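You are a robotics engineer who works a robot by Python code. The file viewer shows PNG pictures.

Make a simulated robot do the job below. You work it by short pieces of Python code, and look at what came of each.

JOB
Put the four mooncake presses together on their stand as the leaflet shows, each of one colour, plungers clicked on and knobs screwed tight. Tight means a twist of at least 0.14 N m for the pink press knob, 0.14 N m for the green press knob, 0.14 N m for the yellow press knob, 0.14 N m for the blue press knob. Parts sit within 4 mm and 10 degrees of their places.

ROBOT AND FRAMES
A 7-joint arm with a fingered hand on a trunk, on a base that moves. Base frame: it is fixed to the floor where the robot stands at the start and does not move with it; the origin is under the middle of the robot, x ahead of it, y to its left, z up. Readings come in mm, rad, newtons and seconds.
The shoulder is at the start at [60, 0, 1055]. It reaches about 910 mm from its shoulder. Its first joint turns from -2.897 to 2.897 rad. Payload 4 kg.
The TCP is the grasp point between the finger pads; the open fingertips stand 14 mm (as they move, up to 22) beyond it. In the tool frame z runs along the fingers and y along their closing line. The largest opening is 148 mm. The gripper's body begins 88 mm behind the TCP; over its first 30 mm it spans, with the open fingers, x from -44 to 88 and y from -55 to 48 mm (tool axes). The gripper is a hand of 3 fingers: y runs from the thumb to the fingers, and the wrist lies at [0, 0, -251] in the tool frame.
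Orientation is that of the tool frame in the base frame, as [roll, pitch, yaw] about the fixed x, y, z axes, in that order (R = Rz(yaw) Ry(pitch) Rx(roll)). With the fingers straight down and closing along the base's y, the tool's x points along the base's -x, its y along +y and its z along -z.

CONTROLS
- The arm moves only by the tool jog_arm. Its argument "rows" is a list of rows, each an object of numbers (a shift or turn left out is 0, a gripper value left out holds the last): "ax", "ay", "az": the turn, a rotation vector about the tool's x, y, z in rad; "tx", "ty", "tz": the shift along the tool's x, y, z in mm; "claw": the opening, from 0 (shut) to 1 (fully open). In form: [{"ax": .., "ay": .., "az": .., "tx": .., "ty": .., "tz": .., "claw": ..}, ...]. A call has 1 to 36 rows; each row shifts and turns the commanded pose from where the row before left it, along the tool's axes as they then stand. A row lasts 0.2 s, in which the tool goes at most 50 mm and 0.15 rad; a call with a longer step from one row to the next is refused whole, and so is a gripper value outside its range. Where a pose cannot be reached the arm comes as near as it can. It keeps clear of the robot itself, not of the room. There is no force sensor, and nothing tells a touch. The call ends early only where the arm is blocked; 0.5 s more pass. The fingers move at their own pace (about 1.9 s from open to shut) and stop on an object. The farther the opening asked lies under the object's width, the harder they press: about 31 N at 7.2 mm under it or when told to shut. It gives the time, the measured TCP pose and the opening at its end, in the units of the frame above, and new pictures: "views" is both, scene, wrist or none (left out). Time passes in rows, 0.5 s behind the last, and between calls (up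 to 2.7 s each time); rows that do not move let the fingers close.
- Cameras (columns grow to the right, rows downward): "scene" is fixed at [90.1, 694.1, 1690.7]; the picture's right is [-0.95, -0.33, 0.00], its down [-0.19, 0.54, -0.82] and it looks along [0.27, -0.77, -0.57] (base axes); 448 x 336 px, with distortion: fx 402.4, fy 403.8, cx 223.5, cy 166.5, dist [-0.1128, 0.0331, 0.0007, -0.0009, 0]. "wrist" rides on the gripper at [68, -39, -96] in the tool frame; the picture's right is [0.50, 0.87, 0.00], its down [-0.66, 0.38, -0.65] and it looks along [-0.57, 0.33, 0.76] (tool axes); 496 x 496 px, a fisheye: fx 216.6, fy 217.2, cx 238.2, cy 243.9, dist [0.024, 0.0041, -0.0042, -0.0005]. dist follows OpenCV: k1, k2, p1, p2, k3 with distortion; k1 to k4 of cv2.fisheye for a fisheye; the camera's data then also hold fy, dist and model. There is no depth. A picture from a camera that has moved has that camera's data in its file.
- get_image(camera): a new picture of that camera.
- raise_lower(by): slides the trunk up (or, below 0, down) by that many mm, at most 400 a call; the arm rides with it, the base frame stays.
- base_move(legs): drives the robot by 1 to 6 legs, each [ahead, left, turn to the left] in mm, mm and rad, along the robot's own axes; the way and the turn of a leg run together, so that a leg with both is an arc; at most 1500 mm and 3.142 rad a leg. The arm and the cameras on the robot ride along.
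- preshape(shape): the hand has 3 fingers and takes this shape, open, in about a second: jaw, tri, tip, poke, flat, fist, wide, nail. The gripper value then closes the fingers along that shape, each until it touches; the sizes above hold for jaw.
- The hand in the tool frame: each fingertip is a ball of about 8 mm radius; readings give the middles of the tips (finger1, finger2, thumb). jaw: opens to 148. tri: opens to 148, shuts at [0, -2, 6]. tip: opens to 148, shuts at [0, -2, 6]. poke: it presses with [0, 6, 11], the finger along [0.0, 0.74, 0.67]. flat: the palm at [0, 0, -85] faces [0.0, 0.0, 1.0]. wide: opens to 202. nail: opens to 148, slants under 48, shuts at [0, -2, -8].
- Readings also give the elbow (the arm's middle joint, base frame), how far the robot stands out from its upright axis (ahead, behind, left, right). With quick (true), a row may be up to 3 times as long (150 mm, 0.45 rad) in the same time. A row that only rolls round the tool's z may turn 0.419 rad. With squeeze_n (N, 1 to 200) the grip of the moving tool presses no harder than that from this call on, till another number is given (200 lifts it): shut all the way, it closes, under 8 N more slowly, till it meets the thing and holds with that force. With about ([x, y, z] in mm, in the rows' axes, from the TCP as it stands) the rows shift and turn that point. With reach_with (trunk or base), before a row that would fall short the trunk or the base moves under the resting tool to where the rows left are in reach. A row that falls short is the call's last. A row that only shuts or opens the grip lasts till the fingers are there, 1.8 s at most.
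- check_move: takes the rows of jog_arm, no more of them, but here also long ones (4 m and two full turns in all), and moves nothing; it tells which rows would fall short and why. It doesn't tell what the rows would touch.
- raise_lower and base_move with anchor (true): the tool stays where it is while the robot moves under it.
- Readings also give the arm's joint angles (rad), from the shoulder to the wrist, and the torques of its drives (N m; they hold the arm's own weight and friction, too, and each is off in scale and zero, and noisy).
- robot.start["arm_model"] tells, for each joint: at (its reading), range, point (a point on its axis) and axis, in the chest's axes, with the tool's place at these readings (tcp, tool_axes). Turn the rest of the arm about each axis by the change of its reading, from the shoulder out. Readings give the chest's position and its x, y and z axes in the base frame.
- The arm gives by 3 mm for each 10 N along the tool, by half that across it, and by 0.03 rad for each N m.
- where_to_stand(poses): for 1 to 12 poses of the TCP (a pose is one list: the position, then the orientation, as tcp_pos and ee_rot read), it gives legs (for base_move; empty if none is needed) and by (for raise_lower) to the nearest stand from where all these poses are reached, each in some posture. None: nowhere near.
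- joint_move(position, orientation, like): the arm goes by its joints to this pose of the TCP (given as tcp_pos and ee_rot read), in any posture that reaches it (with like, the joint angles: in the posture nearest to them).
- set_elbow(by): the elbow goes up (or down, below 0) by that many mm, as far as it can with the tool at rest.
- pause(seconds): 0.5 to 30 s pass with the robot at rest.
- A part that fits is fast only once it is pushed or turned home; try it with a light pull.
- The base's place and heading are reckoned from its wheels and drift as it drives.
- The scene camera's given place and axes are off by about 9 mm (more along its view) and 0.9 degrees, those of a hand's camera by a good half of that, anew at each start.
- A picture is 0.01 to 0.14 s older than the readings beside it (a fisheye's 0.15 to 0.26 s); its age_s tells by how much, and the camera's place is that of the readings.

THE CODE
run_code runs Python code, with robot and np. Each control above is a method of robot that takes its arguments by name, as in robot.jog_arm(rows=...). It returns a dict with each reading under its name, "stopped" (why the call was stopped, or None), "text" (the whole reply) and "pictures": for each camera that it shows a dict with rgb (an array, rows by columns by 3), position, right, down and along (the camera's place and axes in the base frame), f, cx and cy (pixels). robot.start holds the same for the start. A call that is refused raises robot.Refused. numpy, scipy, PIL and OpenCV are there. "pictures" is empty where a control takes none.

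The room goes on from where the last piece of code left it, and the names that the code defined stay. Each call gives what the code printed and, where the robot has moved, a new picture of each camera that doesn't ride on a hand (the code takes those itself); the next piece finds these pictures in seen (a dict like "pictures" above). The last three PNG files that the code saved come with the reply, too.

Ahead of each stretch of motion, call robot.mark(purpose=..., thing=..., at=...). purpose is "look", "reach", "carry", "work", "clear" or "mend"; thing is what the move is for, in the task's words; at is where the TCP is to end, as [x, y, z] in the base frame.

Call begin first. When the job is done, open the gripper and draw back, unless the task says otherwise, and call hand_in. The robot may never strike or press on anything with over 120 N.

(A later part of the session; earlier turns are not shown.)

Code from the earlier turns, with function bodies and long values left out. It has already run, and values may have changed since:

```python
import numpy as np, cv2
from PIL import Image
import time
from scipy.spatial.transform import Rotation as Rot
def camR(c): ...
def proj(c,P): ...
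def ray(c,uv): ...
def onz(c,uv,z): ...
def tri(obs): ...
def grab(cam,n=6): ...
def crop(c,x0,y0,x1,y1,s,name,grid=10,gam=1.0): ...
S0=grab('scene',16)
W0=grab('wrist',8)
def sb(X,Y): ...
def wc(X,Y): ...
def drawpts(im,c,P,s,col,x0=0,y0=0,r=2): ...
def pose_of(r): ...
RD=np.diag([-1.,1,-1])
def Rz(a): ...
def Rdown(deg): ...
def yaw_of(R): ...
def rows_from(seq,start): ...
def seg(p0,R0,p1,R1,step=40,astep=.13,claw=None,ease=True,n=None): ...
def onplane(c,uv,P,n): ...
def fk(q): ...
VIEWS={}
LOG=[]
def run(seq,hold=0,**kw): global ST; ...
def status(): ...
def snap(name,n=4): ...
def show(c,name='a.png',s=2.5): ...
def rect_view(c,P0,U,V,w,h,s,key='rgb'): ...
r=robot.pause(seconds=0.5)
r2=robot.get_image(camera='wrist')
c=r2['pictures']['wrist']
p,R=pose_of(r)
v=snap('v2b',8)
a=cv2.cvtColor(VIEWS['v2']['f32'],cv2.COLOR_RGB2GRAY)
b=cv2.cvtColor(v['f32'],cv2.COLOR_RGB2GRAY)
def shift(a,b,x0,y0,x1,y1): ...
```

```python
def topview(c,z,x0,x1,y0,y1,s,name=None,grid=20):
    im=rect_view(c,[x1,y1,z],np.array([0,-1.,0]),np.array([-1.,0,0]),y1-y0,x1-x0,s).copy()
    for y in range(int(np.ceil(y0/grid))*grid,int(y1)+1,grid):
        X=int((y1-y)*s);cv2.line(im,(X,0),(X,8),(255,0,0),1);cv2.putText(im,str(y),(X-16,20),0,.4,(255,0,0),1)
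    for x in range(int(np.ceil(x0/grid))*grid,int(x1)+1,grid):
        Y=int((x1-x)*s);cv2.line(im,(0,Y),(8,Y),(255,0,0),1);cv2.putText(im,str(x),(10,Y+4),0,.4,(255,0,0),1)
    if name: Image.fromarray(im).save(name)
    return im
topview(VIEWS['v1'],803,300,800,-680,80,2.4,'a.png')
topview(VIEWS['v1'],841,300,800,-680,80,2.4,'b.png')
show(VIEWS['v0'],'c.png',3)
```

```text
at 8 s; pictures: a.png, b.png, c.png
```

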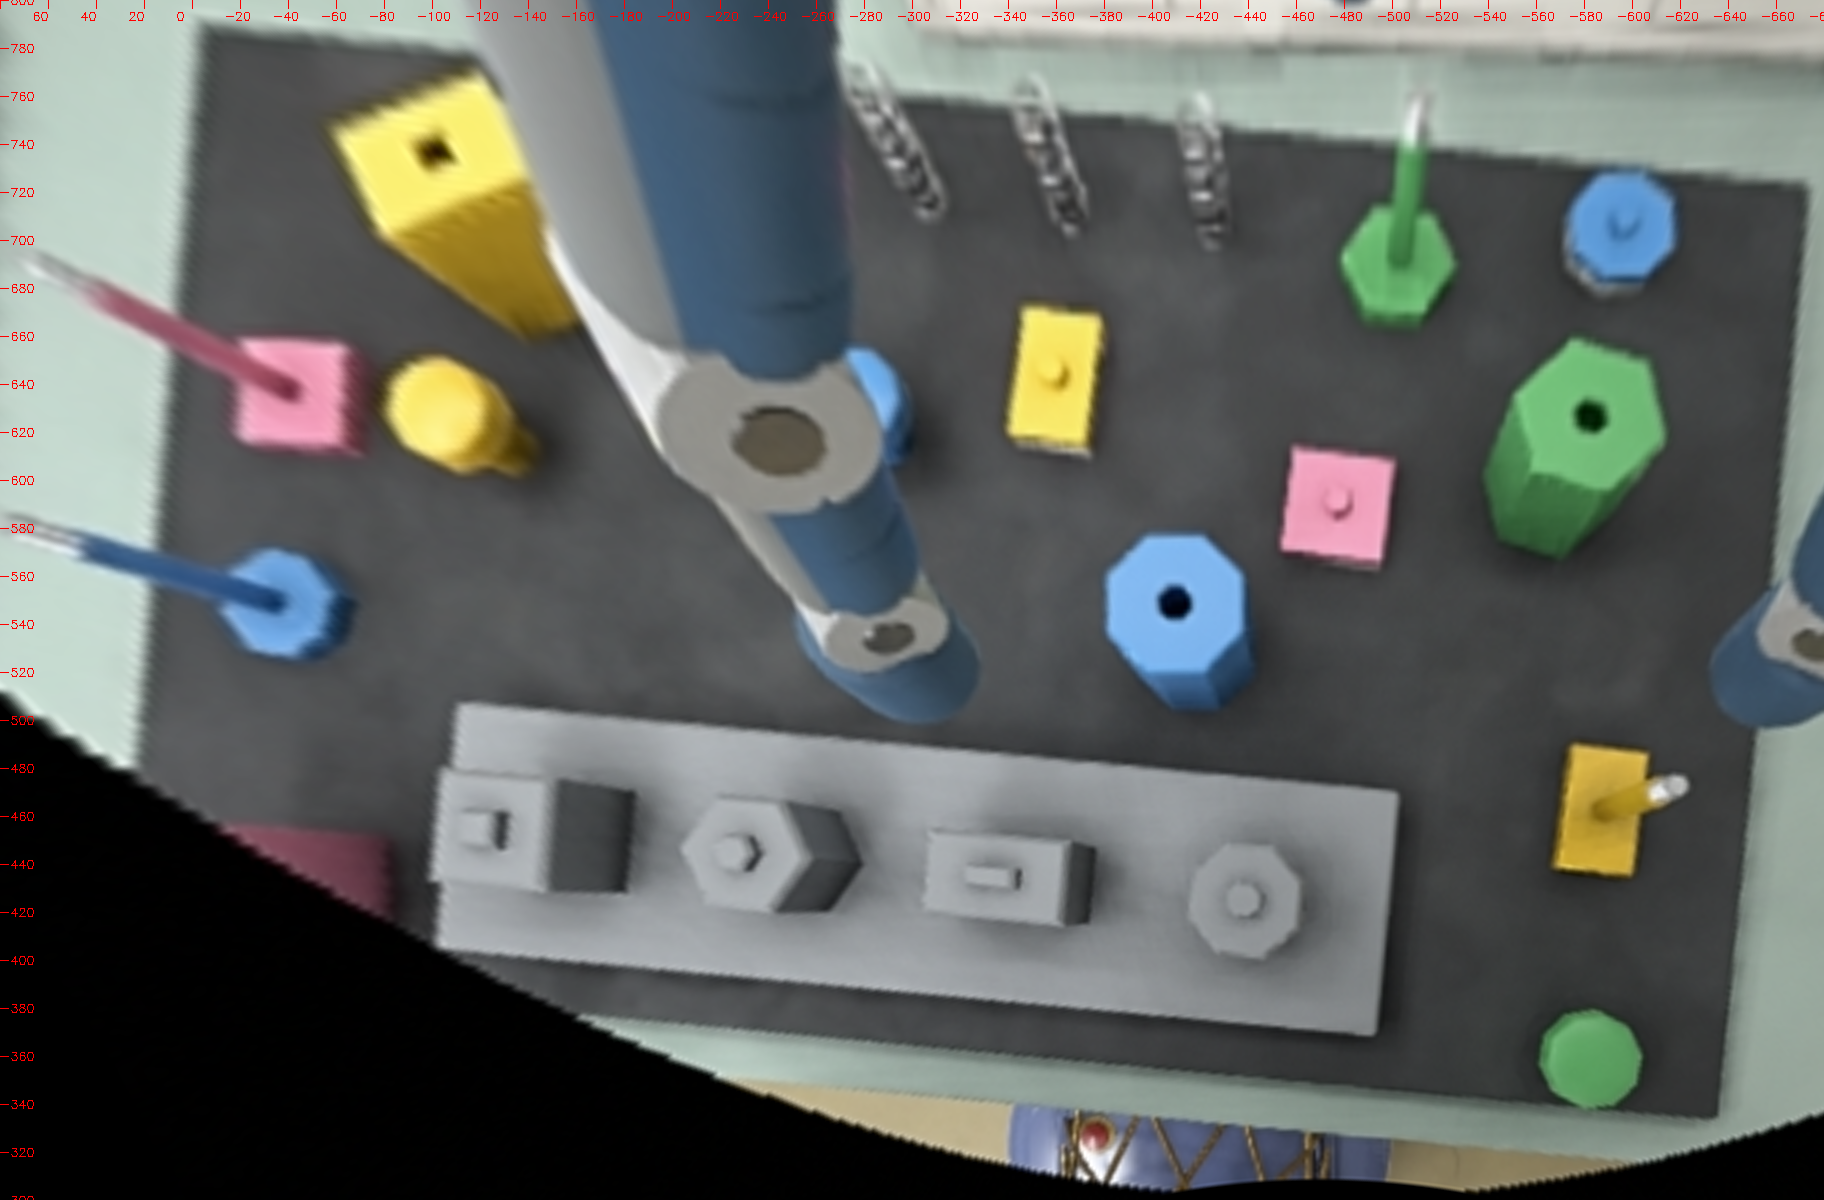

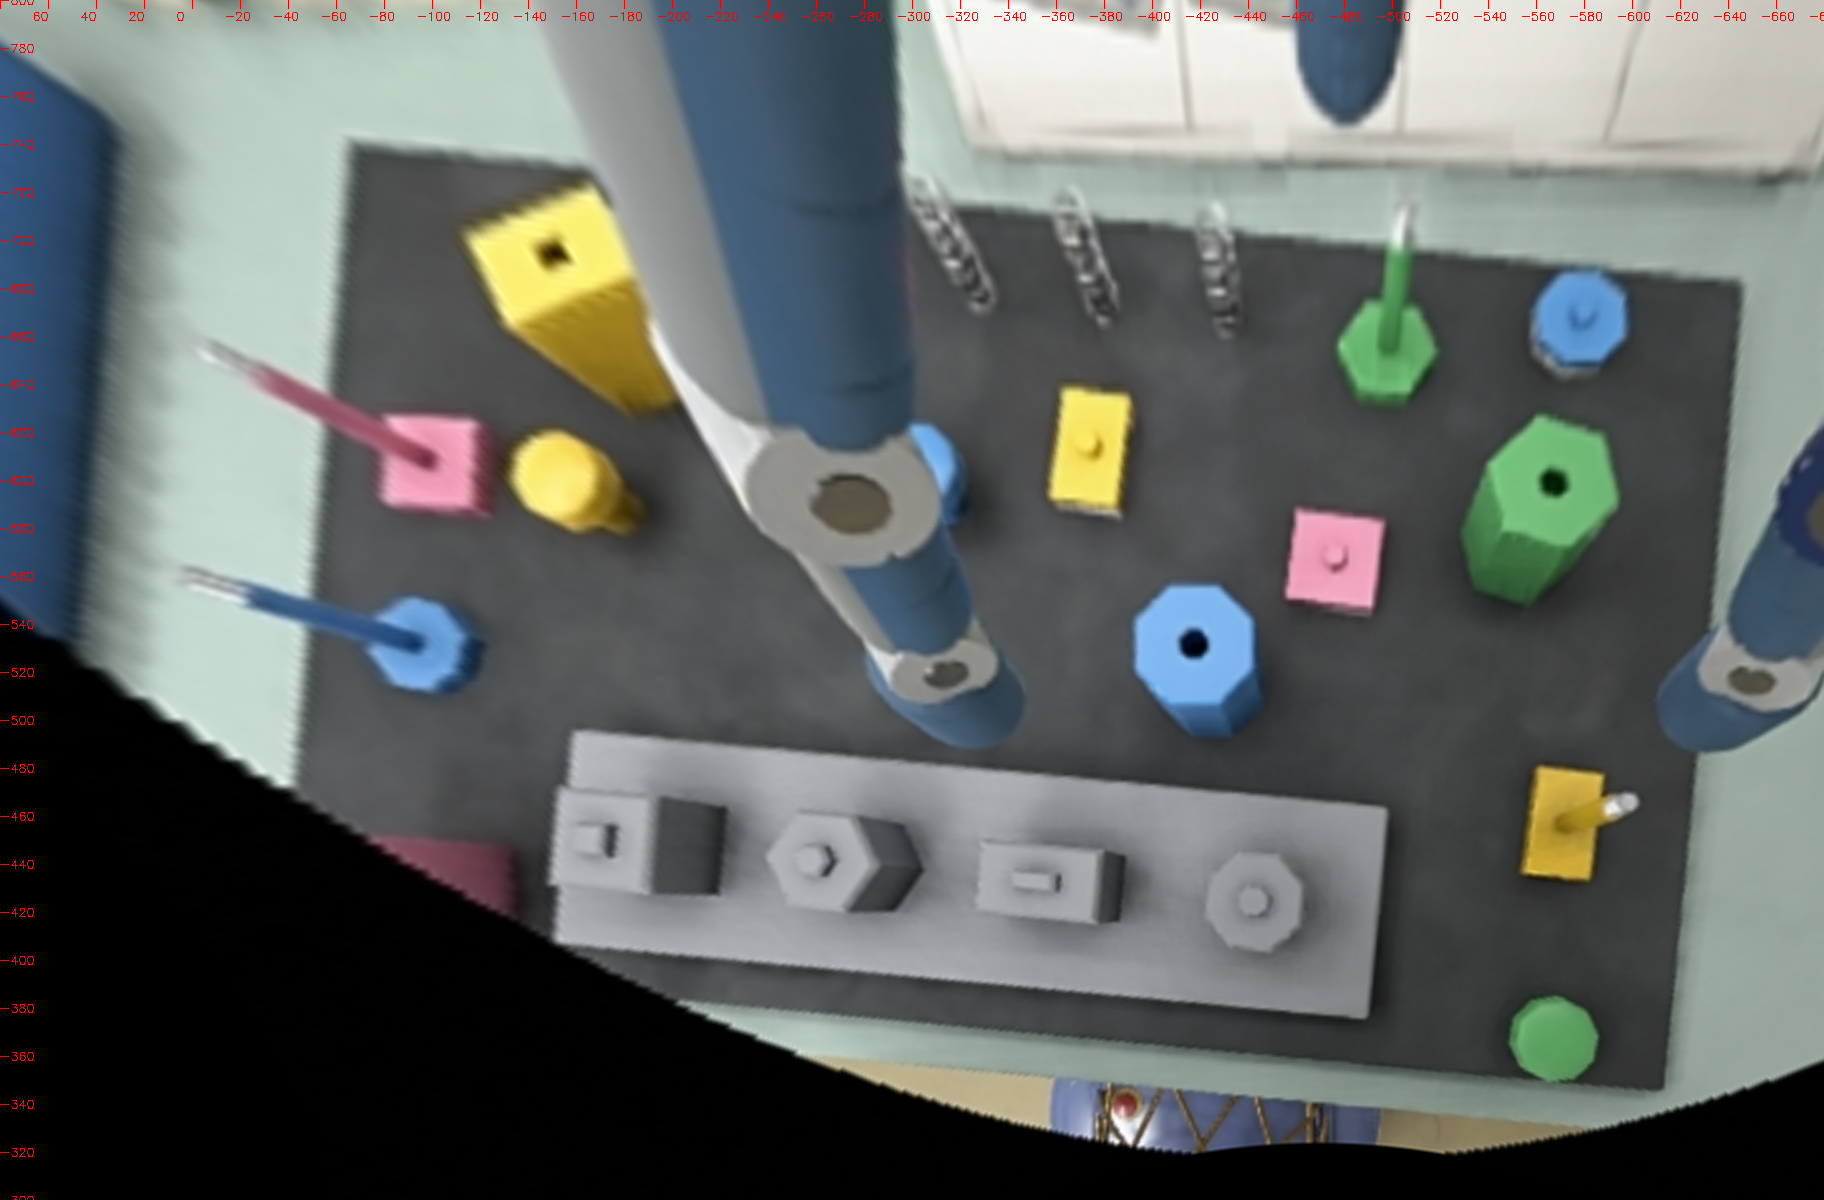

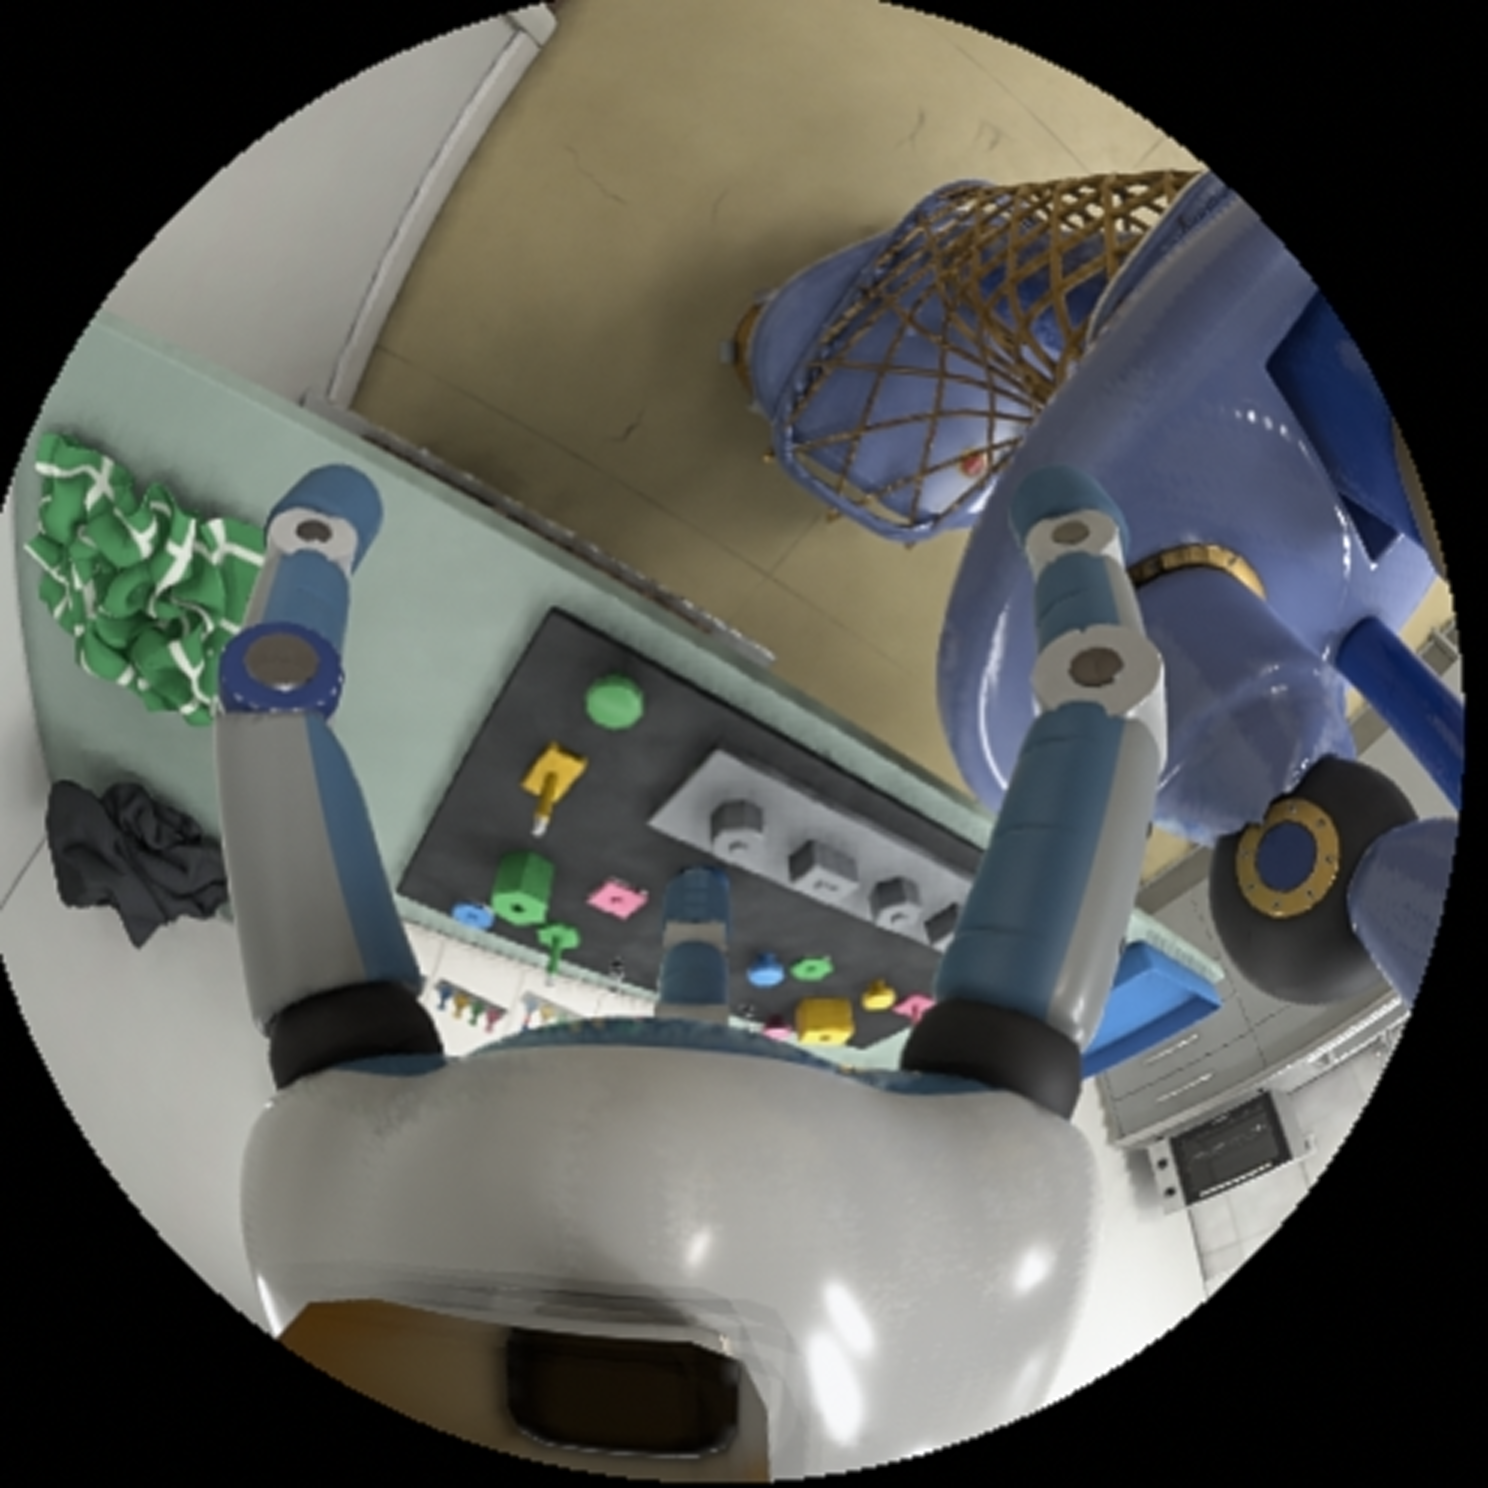

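```python
src=r'''
from scipy.ndimage import map_coordinates, gaussian_filter
import scipy.sparse as sps
COL=['pink','green','yellow','blue']
PV={};PS={};PM={}
def setp(n,v,s=None,m=None):
    PV[n]=float(v)
    if s is not None: PS[n]=s
    PM[n]=float(v) if m is None else m
class Rec(dict):
    def __init__(s,d): s.d=d;s.used=set()
    def __getitem__(s,k): s.used.add(k);return s.d[k]
def ngon(n,a,ph=0):
    t=(np.arange(n)+.5)*2*np.pi/n+ph;return np.stack([np.cos(t),np.sin(t)],1)*a/np.cos(np.pi/n)
def circ(r,n=20):
    t=(np.arange(n)+.5)*2*np.pi/n;return np.stack([np.cos(t),np.sin(t)],1)*r
def rect(a,b): return np.array([[a,b],[-a,b],[-a,-b],[a,-b]],float)
def shp(col,p,pre,off=0):
    a=p[pre+'_'+col]+off
    if col=='yellow': return rect(a,p[pre+'_yellowL']+off)
    return ngon({'pink':4,'green':6,'blue':8}[col],a)
def prism(poly,z0,z1,smooth=False,top=None,use='tbv',c=(0,0)):
    top=poly if top is None else top
    V=np.vstack([np.c_[poly+c,np.full(len(poly),z0)],np.c_[top+c,np.full(len(poly),z1)]])
    return dict(V=V,smooth=smooth,use=use)
def local(o,p):
    k=o['kind'];c=o.get('col')
    if k=='mat': return [prism(rect(p['mat_a'],p['mat_b']),-p['mat_t'],0)]
    if k=='stand':
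        L=[prism(rect(p['st_a'],p['st_b']),0,p['st_t'])]
        for i,cc in enumerate(COL):
            cen=(0,(1.5-i)*p['st_sp'])
            L.append(prism(shp(cc,p,'post'),p['st_t'],p['post_h'],c=cen))
            L.append(prism(shp(cc,p,'boss'),p['post_h'],p['post_h']+p['boss_h'],c=cen,use='tv'))
        return L
    if k=='plate':
        return [prism(shp(c,p,'pl'),0,p['pl_t'],use='t'),prism(circ(p['stud_r']),p['pl_t'],p['pl_t']+p['stud_h'],True,use='t')]
    if k=='plunger':
        return [prism(shp(c,p,'pg'),0,p['pg_t']),prism(circ(p['rod_r']),p['pg_t'],p['rod_h'],True,use='v'),prism(circ(p['tip_r']),p['rod_h'],p['tip_h'],True,use='tv')]
    if k=='shell':
        n={'pink':4,'green':6,'blue':8,'yellow':4}[c]
        return [prism(shp(c,p,'sh'),0,p['sh_h']),prism(ngon(n,p['hole_'+c]),p['sh_h'],p['sh_h']+.02,use='t')]
    if k=='knob':
        return [prism(circ(p['kn_sr']),0,p['kn_h0'],True,use='bv'),prism(circ(p['kn_r']),p['kn_h1'],p['kn_h'],True,use='')]
    if k=='spring':
        return [prism(circ(p['sp_r']),0,p['sp_h'],True,use='')]
def opose(o,p):
    n=o['pose']
    if o.get('on'):
        R0,t0=opose(OBJ[o['on']],p)
    else: R0,t0=np.eye(3),np.zeros(3)
    z=p[n+'.z']+(p['mat_z'] if o.get('mat') else 0)
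    R=Rz(np.radians(p[n+'.yaw']))
    if (n+'.rx') in PV: R=Rot.from_rotvec(np.radians([p[n+'.rx'],p[n+'.ry'],0])).as_matrix()@R
    return R0@R,R0@np.array([p[n+'.x'],p[n+'.y'],z])+t0
OBJ={}
def addobj(name,kind,col,x,y,yaw,z=0,mat=True,s=10,sy=10,sz=None,tilt=None,tool=False):
    OBJ[name]=dict(kind=kind,col=col,pose=name,mat=mat,tool=tool)
    setp(name+'.x',x,s);setp(name+'.y',y,s);setp(name+'.yaw',yaw,sy);setp(name+'.z',z,sz)
    if sz is None: PS.pop(name+'.z',None)
    if tilt: setp(name+'.rx',0,tilt);setp(name+'.ry',0,tilt)
    else:
        for k in ('.rx','.ry'): PV.pop(name+k,None);PS.pop(name+k,None)
CAMT=np.array([67.6,-39,-96.]);CAMR=camR(dict(right=[.5,.866,0],down=[-.6547,.378,-.6547],along=[-.567,.3273,.7559]))
def toolpose(vn,p):
    v=VIEWS[vn]
    return v['p0']+np.array([p[vn+'.dx'],p[vn+'.dy'],p[vn+'.dz']]),Rot.from_rotvec(np.radians([p[vn+'.ax'],p[vn+'.ay'],p[vn+'.az']])).as_matrix()@v['R0']
def camtool(p):
    return CAMT+np.array([p['cam.x'],p['cam.y'],p['cam.z']]),CAMR@Rot.from_rotvec(np.radians([p['cam.a'],p['cam.b'],p['cam.c']])).as_matrix().T
def camof(vn,p=None,tool=False):
    p=PV if p is None else p
    v=VIEWS[vn];c={k:v[k] for k in ('f','fy','cx','cy','dist','model','rgb','f32')}
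    if v['model']=='fisheye':
        ct,cR=camtool(p)
        c['f']=v['f']*(1+p['cam.f']);c['fy']=v['fy']*(1+p['cam.f']);c['cx']=v['cx']+p['cam.cx'];c['cy']=v['cy']+p['cam.cy']
        if tool: t,R=np.zeros(3),RD
        else: t,R=toolpose(vn,p)
        pos=t+R@ct;Rc=cR@R.T
    else:
        pos=v['position']+np.array([p['sc.x'],p['sc.y'],p['sc.z']]);Rc=camR(v)@Rot.from_rotvec(np.radians([p['sc.a'],p['sc.b'],p['sc.c']])).as_matrix().T
    c['position']=pos;c['right'],c['down'],c['along']=Rc
    return c
def regview(vn,objs,sp=.7,sr=.2):
    v=VIEWS[vn];v['objs']=list(objs)
    if v['model']=='fisheye':
        Rc=camR(v).T@CAMR;pc=v['position']-Rc@CAMT
        if 'tcp' in v:
            v['p0']=(v['tcp']+pc)/2;v['R0']=Rot.from_matrix([Rc,v['R']]).mean().as_matrix()
        else: v['p0'],v['R0']=pc,Rc
        for k in 'xyz': setp(vn+'.d'+k,0,sp);setp(vn+'.a'+k,0,sr)
    v['g']=[gaussian_filter(v['f32'][:,:,i],.5) for i in range(3)]
def world_prisms(on,vn,p):
    o=OBJ[on];R,t=opose(o,p)
    if o['tool']:
        tp,TR=toolpose(vn,p);A=TR@RD;R=A@R;t=A@t+tp
    L=local(o,p)
    for q in L: q['V']=q['V']@R.T+t
    return L
def planes(V):
    n=len(V)//2;i=np.arange(n);j=(i+1)%n
    N=np.cross(V[j]-V[i],V[i+n]-V[i]);up=np.cross(V[1]-V[0],V[2]-V[1])
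    N=np.vstack([N,up,-up]);N/=np.linalg.norm(N,axis=1)[:,None]+1e-12
    return N,np.einsum('ij,ij->i',N,np.vstack([V[:n],V[n],V[0]]))
def occluded(X,C,N,D,eps=.25):
    a=X@N.T-(D-eps);b=(C-X)@N.T
    with np.errstate(divide='ignore',invalid='ignore'): t=-a/b
    lo=np.where(b<0,t,-np.inf).max(1);hi=np.where(b>0,t,np.inf).min(1)
    return (np.maximum(lo,0)<np.minimum(hi,1))
def segdist(C,X,A,B):
    d=X-C;L=np.linalg.norm(d,axis=1);d=d/L[:,None];best=np.full(len(X),1e9)
    for s in np.linspace(0,1,12):
        Q=A+(B-A)*s;t=np.clip(d@(Q-C),0,L);best=np.minimum(best,np.linalg.norm(C+d*t[:,None]-Q,axis=1))
    return best
def finger_caps(tips):
    L=[]
    for t in tips:
        r=np.hypot(t[0],t[1]);u=np.array([t[0],t[1],0])/r
        if r<15: u=np.array([[.866,.5,0],[-.866,.5,0],[0,-1,0]][len(L)//2])
        b=u*33+[0,0,-86];k=u*(KN[0]+KN[1]*r)+[0,0,KN[2]+t[2]-6]
        L+=[(b,k,13.5),(k,np.array(t)+[0,0,1],12)]
    return L
KN=[17,.62,-32]
def samples(vn,p=None,only=None,sp=1.5):
    p=PV if p is None else p
    v=VIEWS[vn];c=camof(vn,p);C=c['position'];W={on:world_prisms(on,vn,p) for on in v['objs'] if v['model']=='fisheye' or not OBJ[on]['tool']}
    PL={(on,i):planes(q['V']) for on in W for i,q in enumerate(W[on])}
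    out={}
    for on in W:
        if only is not None and on not in only: continue
        IA=[];IB=[];T=[];off=0;VV=np.vstack([q['V'] for q in W[on]]);UV=proj(c,VV)
        for i,q in enumerate(W[on]):
            V=q['V'];n=len(V)//2;N,D=PL[(on,i)];fr=(N@C-D)>0;E=[]
            for k in range(n):
                j=(k+1)%n
                if 't' in q['use'] and (fr[k] or fr[n]): E.append((n+k,n+j,q['smooth']))
                if 'b' in q['use'] and (fr[k] or fr[n+1]): E.append((k,j,q['smooth']))
                if 'v' in q['use'] and ((fr[k]!=fr[j]) or (fr[k] and not q['smooth'] and n<8)): E.append((j,j+n,False))
            for a,b,sm in E:
                L=np.linalg.norm(UV[off+a]-UV[off+b])
                if sm: ts=[.5] if L<3 else [.25,.75]
                elif L<4: continue
                else:
                    m=int(min(max(1,(L-3.5)/sp),60));ts=(1.75+(np.arange(m)+.5)/m*(L-3.5))/L
                IA+=[off+a]*len(ts);IB+=[off+b]*len(ts);T+=list(ts)
            off+=len(V)
        if not T: continue
        IA=np.array(IA);IB=np.array(IB);T=np.array(T);X=VV[IA]+(VV[IB]-VV[IA])*T[:,None];uv=proj(c,X)
        H,Wd=v['rgb'].shape[:2]
        ok=(uv[:,0]>5)&(uv[:,0]<Wd-6)&(uv[:,1]>5)&(uv[:,1]<H-6)
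        if v['model']=='fisheye':
            ok&=np.hypot(uv[:,0]-238.2,uv[:,1]-243.9)<243
            ok&=uv[:,1]<334+np.minimum(np.abs(uv[:,0]-232)**2/330,18)
            tp,TR=toolpose(vn,p)
            for A,B,r in finger_caps(v['tips']): ok&=segdist(C,X,tp+TR@A,tp+TR@B)>r
        for f in v.get('mask',[]): ok&=~f(uv)
        if not ok.any(): continue
        for key,(N,D) in PL.items():
            if key[0]=='mat': continue
            ok[ok]=~occluded(X[ok],C,N,D,.25 if key[0]==on else -.6 if OBJ[key[0]]['kind'] in('knob','spring') else .25)
            if not ok.any(): break
        if not ok.any(): continue
        d=VV[IB]-VV[IA];d/=np.linalg.norm(d,axis=1)[:,None];tg=proj(c,X+.05*d)-uv;tg/=np.linalg.norm(tg,axis=1)[:,None]+1e-12
        out[on]=dict(IA=IA[ok],IB=IB[ok],T=T[ok],uv=uv[ok],n=np.stack([tg[:,1],-tg[:,0]],1)[ok])
    return out
def measure(vn,rng,only=None,gmin=3.):
    v=VIEWS[vn];S=samples(vn,only=only);s=np.arange(-rng-.75,rng+.76,.25)
    for on,m in S.items():
        uv,n=m['uv'],m['n'];tg=np.stack([-n[:,1],n[:,0]],1);prof=0
        for w in (-.7,0,.7):
            Q=uv[:,None,:]+n[:,None,:]*s[None,:,None]+w*tg[:,None,:]
            prof=prof+np.stack([cv2.remap(g,Q[...,0].astype(np.float32),Q[...,1].astype(np.float32),cv2.INTER_CUBIC) for g in v['g']],-1)/3
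        dv=(prof[:,4:]-prof[:,:-4]);G=np.linalg.norm(dv,axis=2)/1.73;sc=s[2:-2]
        pk=(G[:,1:-1]>=G[:,:-2])&(G[:,1:-1]>G[:,2:])
        sco=np.where(pk,np.minimum(G[:,1:-1],40)**.7*np.exp(-.5*(sc[1:-1]/(rng*.7))**2),0);k=sco.argmax(1)+1;i=np.arange(len(k))
        g0,g1,g2=G[i,k-1],G[i,k],G[i,k+1];d=sc[k]+.25*np.clip(.5*(g0-g2)/(g0-2*g1+g2-1e-9),-.5,.5)
        ok=(sco.max(1)>0)&(g1>gmin)
        m['m']=uv+n*d[:,None];m['w']=np.where(ok,np.minimum(1,g1/15.),0)*v.get('w',1)*(.4 if on=='mat' else 1);m['sg']=np.sign(dv[i,k].sum(1))*np.minimum(1,np.abs(dv[i,k].sum(1))/3/(g1+1e-6));m['d']=d
    return S
def resid(vn,on,m,p,cache=None):
    VV=np.vstack([q['V'] for q in world_prisms(on,vn,p)]);X=VV[m['IA']]+(VV[m['IB']]-VV[m['IA']])*m['T'][:,None]
    return np.einsum('ij,ij->i',proj(camof(vn,p),X)-m['m'],m['n'])-(p['bias']*m['sg'] if VIEWS[vn]['model']=='fisheye' else 0)
COV={}
def fit(views,free,rngs=(3,2,1.5),only=None,sig=.5,verbose=True,extra=None):
    isfree=(lambda n:n in PS and free(n)) if callable(free) else (lambda n:n in PS and any(n==f or (f.endswith('.') and n.startswith(f)) for f in free))
    for rng in rngs:
        M={vn:measure(vn,rng,only) for vn in views}
        for it in range(2):
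            blocks=[];names={}
            for vn in views:
                for on,m in M[vn].items():
                    rec=Rec(PV);r=resid(vn,on,m,rec);J={}
                    for n in rec.used:
                        if isfree(n):
                            h=1e-5 if n=='cam.f' else 1e-3
                            PV[n]+=h;J[n]=(resid(vn,on,m,PV)-r)/h;PV[n]-=h;names.setdefault(n,len(names))
                    c=max(.3,rng*.25);w=m['w']/(1+(r/c)**2)/sig**2*min(1,120/max(1,len(r)))**.5
                    blocks.append((r,J,w));m['r']=r
            if extra:
                for f in extra:
                    rec=Rec(PV);r=np.atleast_1d(f(rec));J={}
                    for n in rec.used:
                        if isfree(n):
                            h=1e-5 if n=='cam.f' else 1e-3
                            PV[n]+=h;J[n]=(np.atleast_1d(f(PV))-r)/h;PV[n]-=h;names.setdefault(n,len(names))
                    blocks.append((r,J,np.ones(len(r))))
            K=len(names);H=np.zeros((K,K));g=np.zeros(K)
            for r,J,w in blocks:
                if not J: continue
                idx=[names[n] for n in J];A=np.stack(list(J.values()),1);H[np.ix_(idx,idx)]+=A.T@(A*w[:,None]);g[idx]+=A.T@(w*r)
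            for n,i in names.items(): H[i,i]+=1/PS[n]**2;g[i]+=(PV[n]-PM[n])/PS[n]**2
            dx=-np.linalg.solve(H,g)
            for n,i in names.items(): PV[n]+=dx[i]
    sd=np.sqrt(np.diag(np.linalg.inv(H)))
    for n,i in names.items(): COV[n]=sd[i]
    if verbose:
        for vn in views:
            if M[vn]:
                r=np.concatenate([m['r'][m['w']>0] for m in M[vn].values()]);print(vn,'n',len(r),'med|r| %.2f'%np.median(np.abs(r)),end='; ')
        print()
    return M
def pp(*pre):
    for q in pre: print(' '.join('%s=%.2f(%.2f)'%(n,PV[n],COV.get(n,0)) for n in PV if n.startswith(q)))
def overlay(vn,name,box=None,s=None,only=None,gam=.8):
    v=VIEWS[vn];H,W=v['rgb'].shape[:2];x0,y0,x1,y1=[int(t) for t in (box or (0,0,W,min(H,360)))];x0=max(x0,0);y0=max(y0,0);x1=min(x1,W);y1=min(y1,H)
    s=s or 1400/max(x1-x0,(y1-y0)*1.2)
    im=cv2.resize((255*(v['f32'][y0:y1,x0:x1]/255.)**gam).astype(np.uint8),None,fx=s,fy=s,interpolation=cv2.INTER_CUBIC)
    for on,m in samples(vn,only=only).items():
        for u,w in m['uv']: cv2.circle(im,(int(round((u-x0+.5)*s-.5)),int(round((w-y0+.5)*s-.5))),1,(255,0,0),-1)
    if name: Image.fromarray(im).save(name)
    return im
'''
open('fitlib.py','w').write(src);exec(src)
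for k in 'xyz': setp('cam.'+k,0,4);setp('sc.'+k,0,10)
for k in 'abc': setp('cam.'+k,0,.5);setp('sc.'+k,0,1)
setp('cam.f',0,.002);setp('cam.cx',0,.3);setp('cam.cy',0,.3);setp('bias',0,.1)
for n,v in dict(mat_z=796,mat_a=197,mat_b=340,mat_t=3,st_a=49,st_b=192,st_t=10,st_sp=91,post_h=39,boss_h=4,pl_t=7,stud_r=5,stud_h=4,pg_t=7,rod_r=4.5,rod_h=58,tip_r=3.7,tip_h=70,sh_h=46).items(): setp(n,v,5)
for pre,d in (('post',(20,21,15,25.5,20)),('boss',(6,6,3.5,9,6.3)),('pl',(21.5,22,17,28,22)),('pg',(21.5,22,17,28,22)),('sh',(25,25.5,20,31,25))):
    for c_,x in zip(('pink','green','yellow','yellowL','blue'),d): setp(pre+'_'+c_,x,3)
for c_ in COL: setp('hole_'+c_,5.5,2)
for n,v in dict(kn_sr=9,kn_h0=14,kn_h1=14,kn_h=25,kn_r=19.5,sp_r=7.5,sp_h=38).items(): setp(n,v,3)
addobj('mat','mat',None,562,-316,-5.8);addobj('stand','stand',None,437,-305,-5.5)
for n,(x,y,a) in {'plate pink':(590,-477.5,-7),'plate green':(607,-233,0),'plate yellow':(643,-359.6,84),'plate blue':(706,-596,0),
 'plunger pink':(636,-42,0),'plunger green':(691,-503,0),'plunger yellow':(462.5,-586.7,85),'plunger blue':(549,-36,0),
 'shell pink':(426,-51,0),'shell green':(599,-567,-15),'shell yellow':(692,-151,28),'shell blue':(531,-417.5,0),
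 'knob pink':(748,-183,0),'knob green':(363,-574,0),'knob yellow':(615,-126,0),'knob blue':(620,-284,0)}.items():
    addobj(n,*n.split(),x,y,a)
for i,(x,y) in enumerate([(724,-240),(717,-304),(711,-365),(705,-425)]): addobj('spring %d'%i,'spring',None,x,y,0)
ALL=list(OBJ)
VIEWS['S0']=S0;VIEWS['W0']=W0;W0['tcp'],W0['R']=pose_of(robot.start);W0['tips']=np.array(robot.start['fingertips'])
regview('S0',ALL);regview('W0',ALL,4,.5);regview('v0',ALL,2,.4);regview('v1',ALL,3,.5);regview('v2b',ALL)
overlay('v1','a.png');overlay('v0','b.png',(100,180,350,360));overlay('S0','c.png',(75,130,290,295))
```

```text
at 8 s; pictures: a.png, b.png, c.png
```

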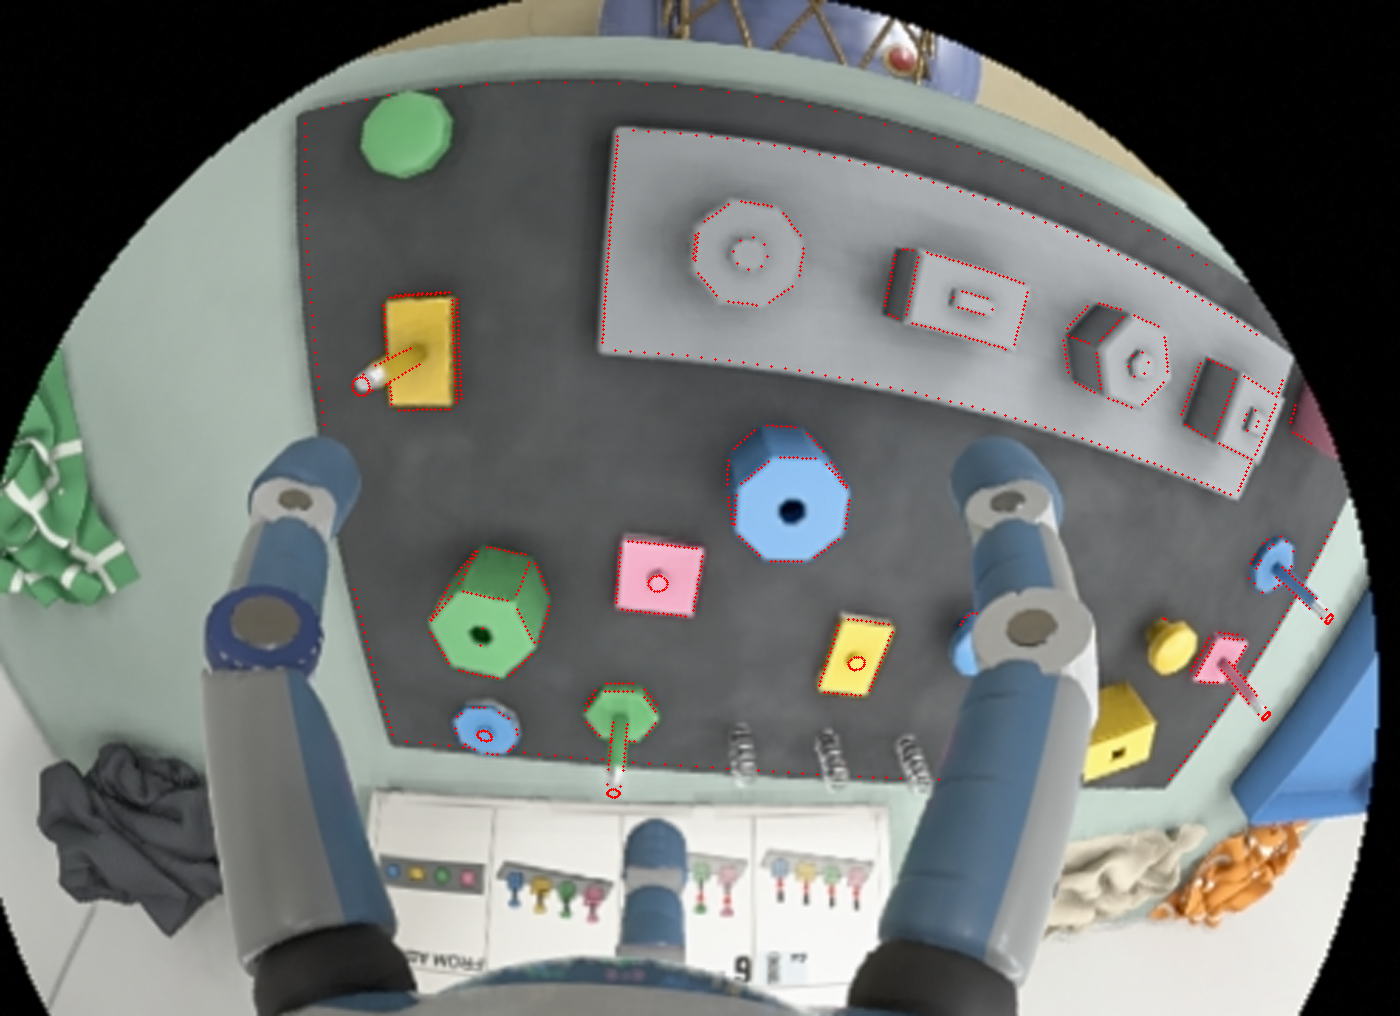

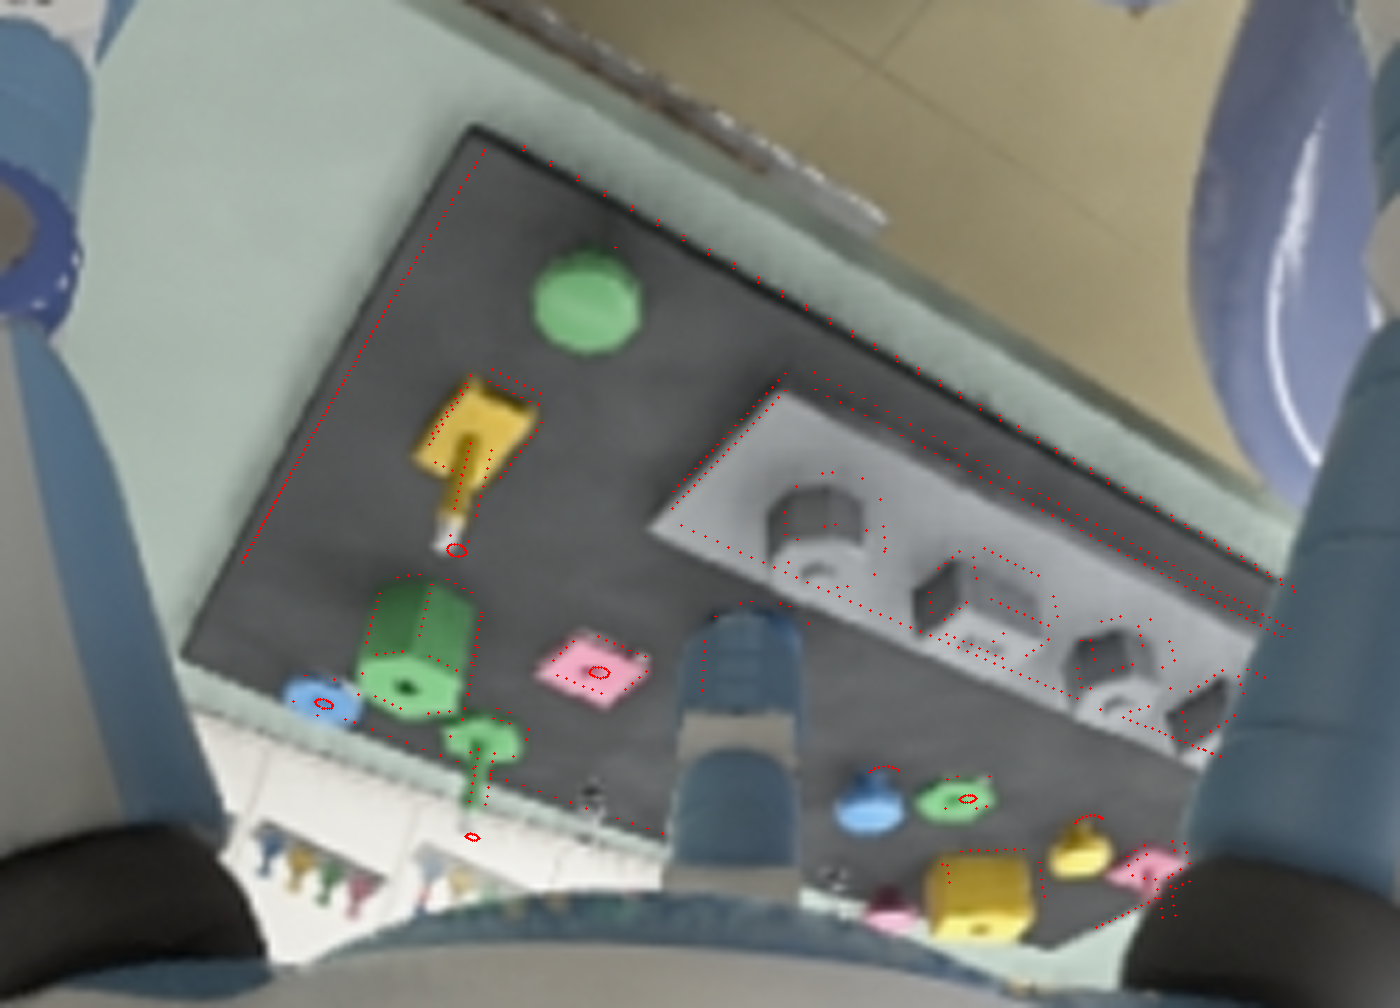

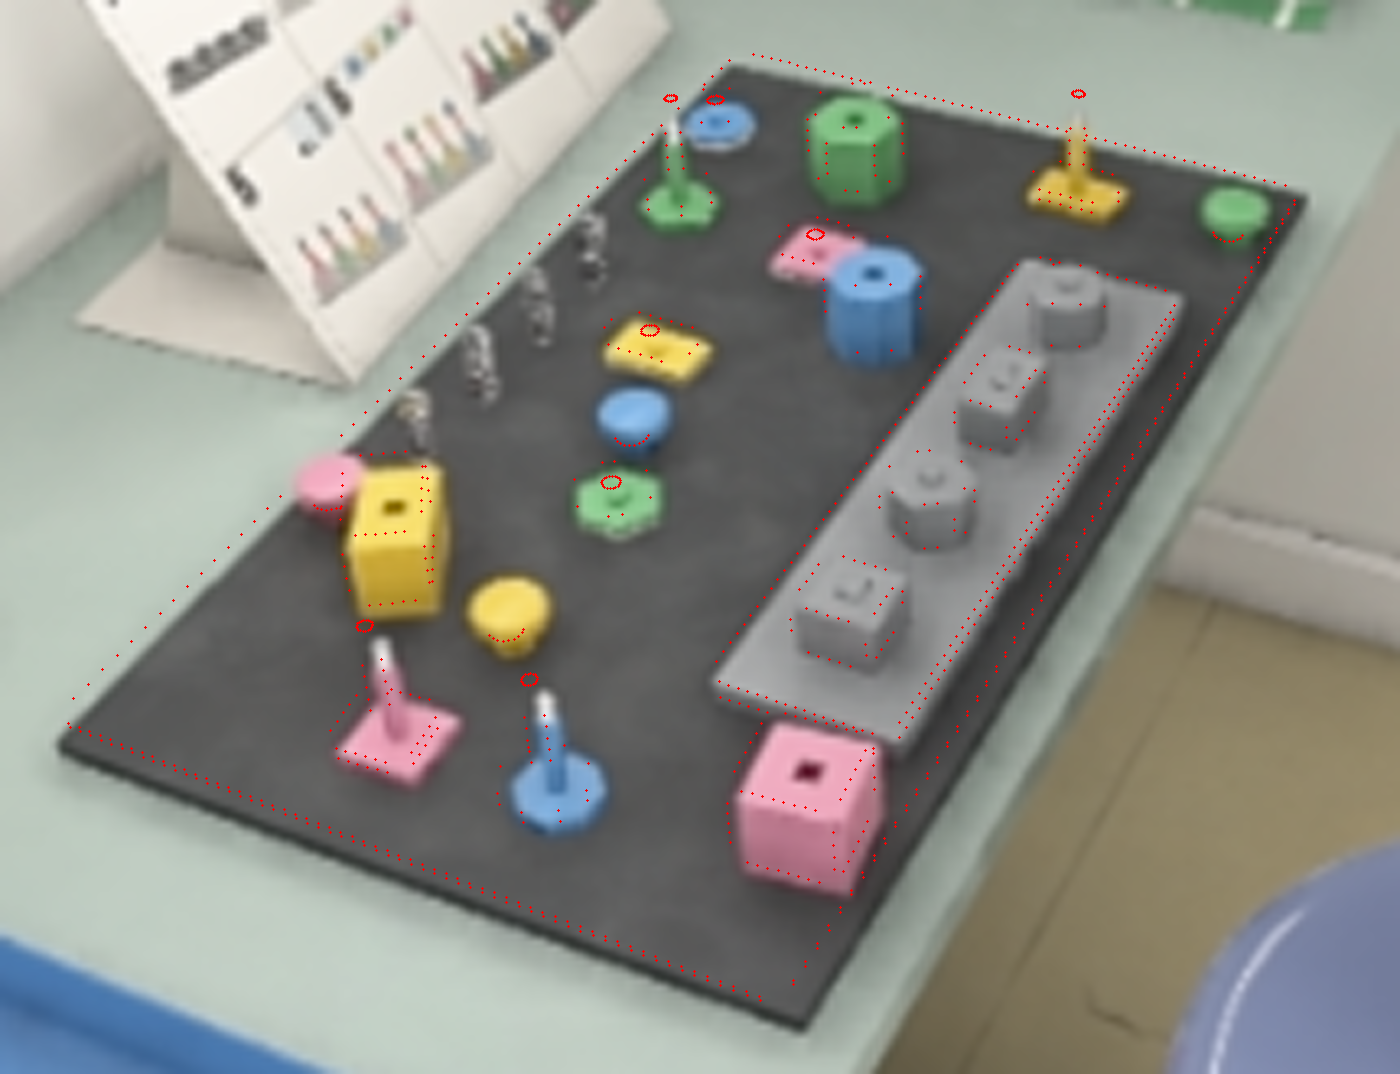

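```python
t0=time.time()
for vn in ('W0','v0','v2b'):
    old={k:PS[k] for k in PS if k.startswith(vn+'.')}
    for k in old: PS[k]=10 if '.d' in k else 1.5
    fit([vn],[vn+'.'],rngs=(7,5,3,2));pp(vn+'.');PS.update(old)
fit(['S0'],['sc.'],rngs=(5,4,3,2));pp('sc.')
for n in list(PS):
    if n.endswith('.yaw') and n.startswith(('knob','spring')): PS.pop(n)
M=fit(['S0','W0','v0','v1','v2b'],lambda n:True,rngs=(3,3,2.5,2,2,1.5,1.5))
print(time.time()-t0)
pp('cam.','sc.','bias','mat','st','post','boss','pl_','pg_','sh_','hole','rod','tip','kn_','v0.','v1.','v2b.','W0.')
for o in OBJ: pp(o+'.')
overlay('v1','a.png');overlay('S0','c.png',(75,130,290,295))
```

```text
W0 n 666 med|r| 0.39; 
W0.dx=-8.10(0.34) W0.ax=-0.16(0.06) W0.dy=0.25(0.85) W0.ay=-0.22(0.07) W0.dz=-2.73(0.59) W0.az=0.16(0.07)
v0 n 815 med|r| 0.56; 
v0.dx=-8.47(0.49) v0.ax=-0.69(0.06) v0.dy=4.62(0.57) v0.ay=-0.39(0.08) v0.dz=-1.50(0.85) v0.az=0.17(0.06)
v2b n 186 med|r| 0.61; 
v2b.dx=1.11(0.73) v2b.ax=-0.43(0.09) v2b.dy=-0.88(0.34) v2b.ay=0.79(0.21) v2b.dz=1.72(0.41) v2b.az=0.84(0.07)
S0 n 1060 med|r| 0.55; 
sc.x=4.72(1.69) sc.y=2.27(0.89) sc.z=10.92(2.19) sc.a=0.30(0.07) sc.b=-0.33(0.09) sc.c=-0.49(0.04)
S0 n 1080 med|r| 0.22; W0 n 677 med|r| 0.19; v0 n 799 med|r| 0.21; v1 n 1419 med|r| 0.18; v2b n 206 med|r| 0.16; 
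27.453027725219727
cam.x=-0.02(1.88) cam.y=1.71(1.96) cam.z=-0.10(2.70) cam.a=0.32(0.18) cam.b=0.10(0.19) cam.c=-0.49(0.20) cam.f=-0.00(0.00) cam.cx=0.18(0.29) cam.cy=-0.11(0.28)
sc.x=-5.46(4.36) sc.y=1.68(4.32) sc.z=-7.44(3.51) sc.a=-0.36(0.07) sc.b=-0.84(0.10) sc.c=-0.10(0.16)
bias=0.06(0.02)
mat_z=798.55(3.14) mat_a=200.88(0.62) mat_b=342.46(1.04) mat_t=11.38(0.48) mat.x=563.37(1.86) mat.y=-317.04(1.94) mat.yaw=-4.90(0.15) mat.z=0.00(0.00)
st_a=49.95(0.18) st_b=191.54(0.60) st_t=12.04(0.25) st_sp=90.87(0.30) stud_r=3.36(0.15) stud_h=3.15(0.30) stand.x=438.46(1.88) stand.y=-305.50(1.97) stand.yaw=-4.96(0.16) stand.z=0.00(0.00)
post_h=42.05(0.29) post_pink=20.62(0.17) post_green=20.57(0.15) post_yellow=15.32(0.14) post_yellowL=25.66(0.19) post_blue=19.80(0.15)
boss_h=1.79(0.57) boss_pink=7.71(0.66) boss_green=7.37(0.63) boss_yellow=2.92(0.26) boss_yellowL=7.95(0.91) boss_blue=5.24(0.40)
pl_t=9.02(0.34) pl_pink=20.73(0.13) pl_green=21.70(0.55) pl_yellow=15.86(0.19) pl_yellowL=25.86(0.29) pl_blue=21.50(0.15)
pg_t=6.69(0.25) pg_pink=21.07(0.29) pg_green=20.55(0.11) pg_yellow=15.53(0.13) pg_yellowL=25.53(0.16) pg_blue=20.90(0.40)
sh_h=45.39(0.28) sh_pink=24.58(0.18) sh_green=24.39(0.13) sh_yellow=19.26(0.37) sh_yellowL=30.12(0.39) sh_blue=24.18(0.12)
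hole_pink=5.50(2.00) hole_green=5.36(0.67) hole_yellow=5.50(2.00) hole_blue=5.50(2.00)
rod_r=5.26(0.10) rod_h=58.01(5.00)
tip_r=3.03(0.08) tip_h=64.55(0.32)
kn_sr=9.52(0.49) kn_h0=14.00(3.00) kn_h1=14.00(3.00) kn_h=25.00(3.00) kn_r=19.50(3.00)
v0.dx=-0.17(1.59) v0.ax=-0.02(0.18) v0.dy=1.88(1.58) v0.ay=0.09(0.19) v0.dz=1.05(1.18) v0.az=0.10(0.17)
v1.dx=2.99(1.14) v1.ax=0.01(0.18) v1.dy=0.88(0.89) v1.ay=-0.04(0.19) v1.dz=0.60(1.01) v1.az=-0.05(0.16)
v2b.dx=0.01(0.68) v2b.ax=-0.07(0.16) v2b.dy=-0.22(0.68) v2b.ay=-0.01(0.17) v2b.dz=-0.27(0.66) v2b.az=0.03(0.16)
W0.dx=-4.01(1.71) W0.ax=-0.09(0.18) W0.dy=-1.88(1.89) W0.ay=0.23(0.20) W0.dz=3.22(1.26) W0.az=0.02(0.18)
mat.x=563.37(1.86) mat.y=-317.04(1.94) mat.yaw=-4.90(0.15) mat.z=0.00(0.00)
stand.x=438.46(1.88) stand.y=-305.50(1.97) stand.yaw=-4.96(0.16) stand.z=0.00(0.00)
plate pink.x=589.63(1.74) plate pink.y=-474.79(1.84) plate pink.yaw=-6.43(0.66) plate pink.z=0.00(0.00)
plate green.x=606.14(2.04) plate green.y=-233.52(2.09) plate green.yaw=6.18(8.05) plate green.z=0.00(0.00)
plate yellow.x=641.45(1.85) plate yellow.y=-358.48(1.92) plate yellow.yaw=82.77(0.76) plate yellow.z=0.00(0.00)
plate blue.x=705.00(1.80) plate blue.y=-590.60(1.89) plate blue.yaw=3.23(1.73) plate blue.z=0.00(0.00)
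plunger pink.x=633.19(2.23) plunger pink.y=-44.49(2.35) plunger pink.yaw=-2.53(1.90) plunger pink.z=0.00(0.00)
plunger green.x=691.63(1.78) plunger green.y=-499.29(1.86) plunger green.yaw=-4.58(0.80) plunger green.z=0.00(0.00)
plunger yellow.x=465.44(1.72) plunger yellow.y=-586.14(1.86) plunger yellow.yaw=83.35(0.46) plunger yellow.z=0.00(0.00)
plunger blue.x=546.33(2.23) plunger blue.y=-38.14(2.36) plunger blue.yaw=-1.60(7.83) plunger blue.z=0.00(0.00)
shell pink.x=425.45(2.24) shell pink.y=-50.14(2.35) shell pink.yaw=2.74(0.66) shell pink.z=0.00(0.00)
shell green.x=600.70(1.73) shell green.y=-564.00(1.84) shell green.yaw=-16.53(0.53) shell green.z=0.00(0.00)
shell yellow.x=689.20(2.13) shell yellow.y=-152.27(2.20) shell yellow.yaw=22.68(0.97) shell yellow.z=0.00(0.00)
shell blue.x=532.30(1.77) shell blue.y=-415.73(1.87) shell blue.yaw=0.58(1.06) shell blue.z=0.00(0.00)
knob pink.x=746.57(2.24) knob pink.y=-184.68(2.44) knob pink.yaw=0.00(0.00) knob pink.z=0.00(0.00)
knob green.x=369.16(1.91) knob green.y=-585.18(2.15) knob green.yaw=0.00(0.00) knob green.z=0.00(0.00)
knob yellow.x=613.92(2.16) knob yellow.y=-125.85(2.29) knob yellow.yaw=0.00(0.00) knob yellow.z=0.00(0.00)
knob blue.x=618.90(2.03) knob blue.y=-283.37(2.19) knob blue.yaw=0.00(0.00) knob blue.z=0.00(0.00)
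spring 0.x=724.00(0.00) spring 0.y=-240.00(0.00) spring 0.yaw=0.00(0.00) spring 0.z=0.00(0.00)
spring 1.x=717.00(0.00) spring 1.y=-304.00(0.00) spring 1.yaw=0.00(0.00) spring 1.z=0.00(0.00)
spring 2.x=711.00(0.00) spring 2.y=-365.00(0.00) spring 2.yaw=0.00(0.00) spring 2.z=0.00(0.00)
spring 3.x=705.00(0.00) spring 3.y=-425.00(0.00) spring 3.yaw=0.00(0.00) spring 3.z=0.00(0.00)
at 8 s; pictures: a.png, c.png
```

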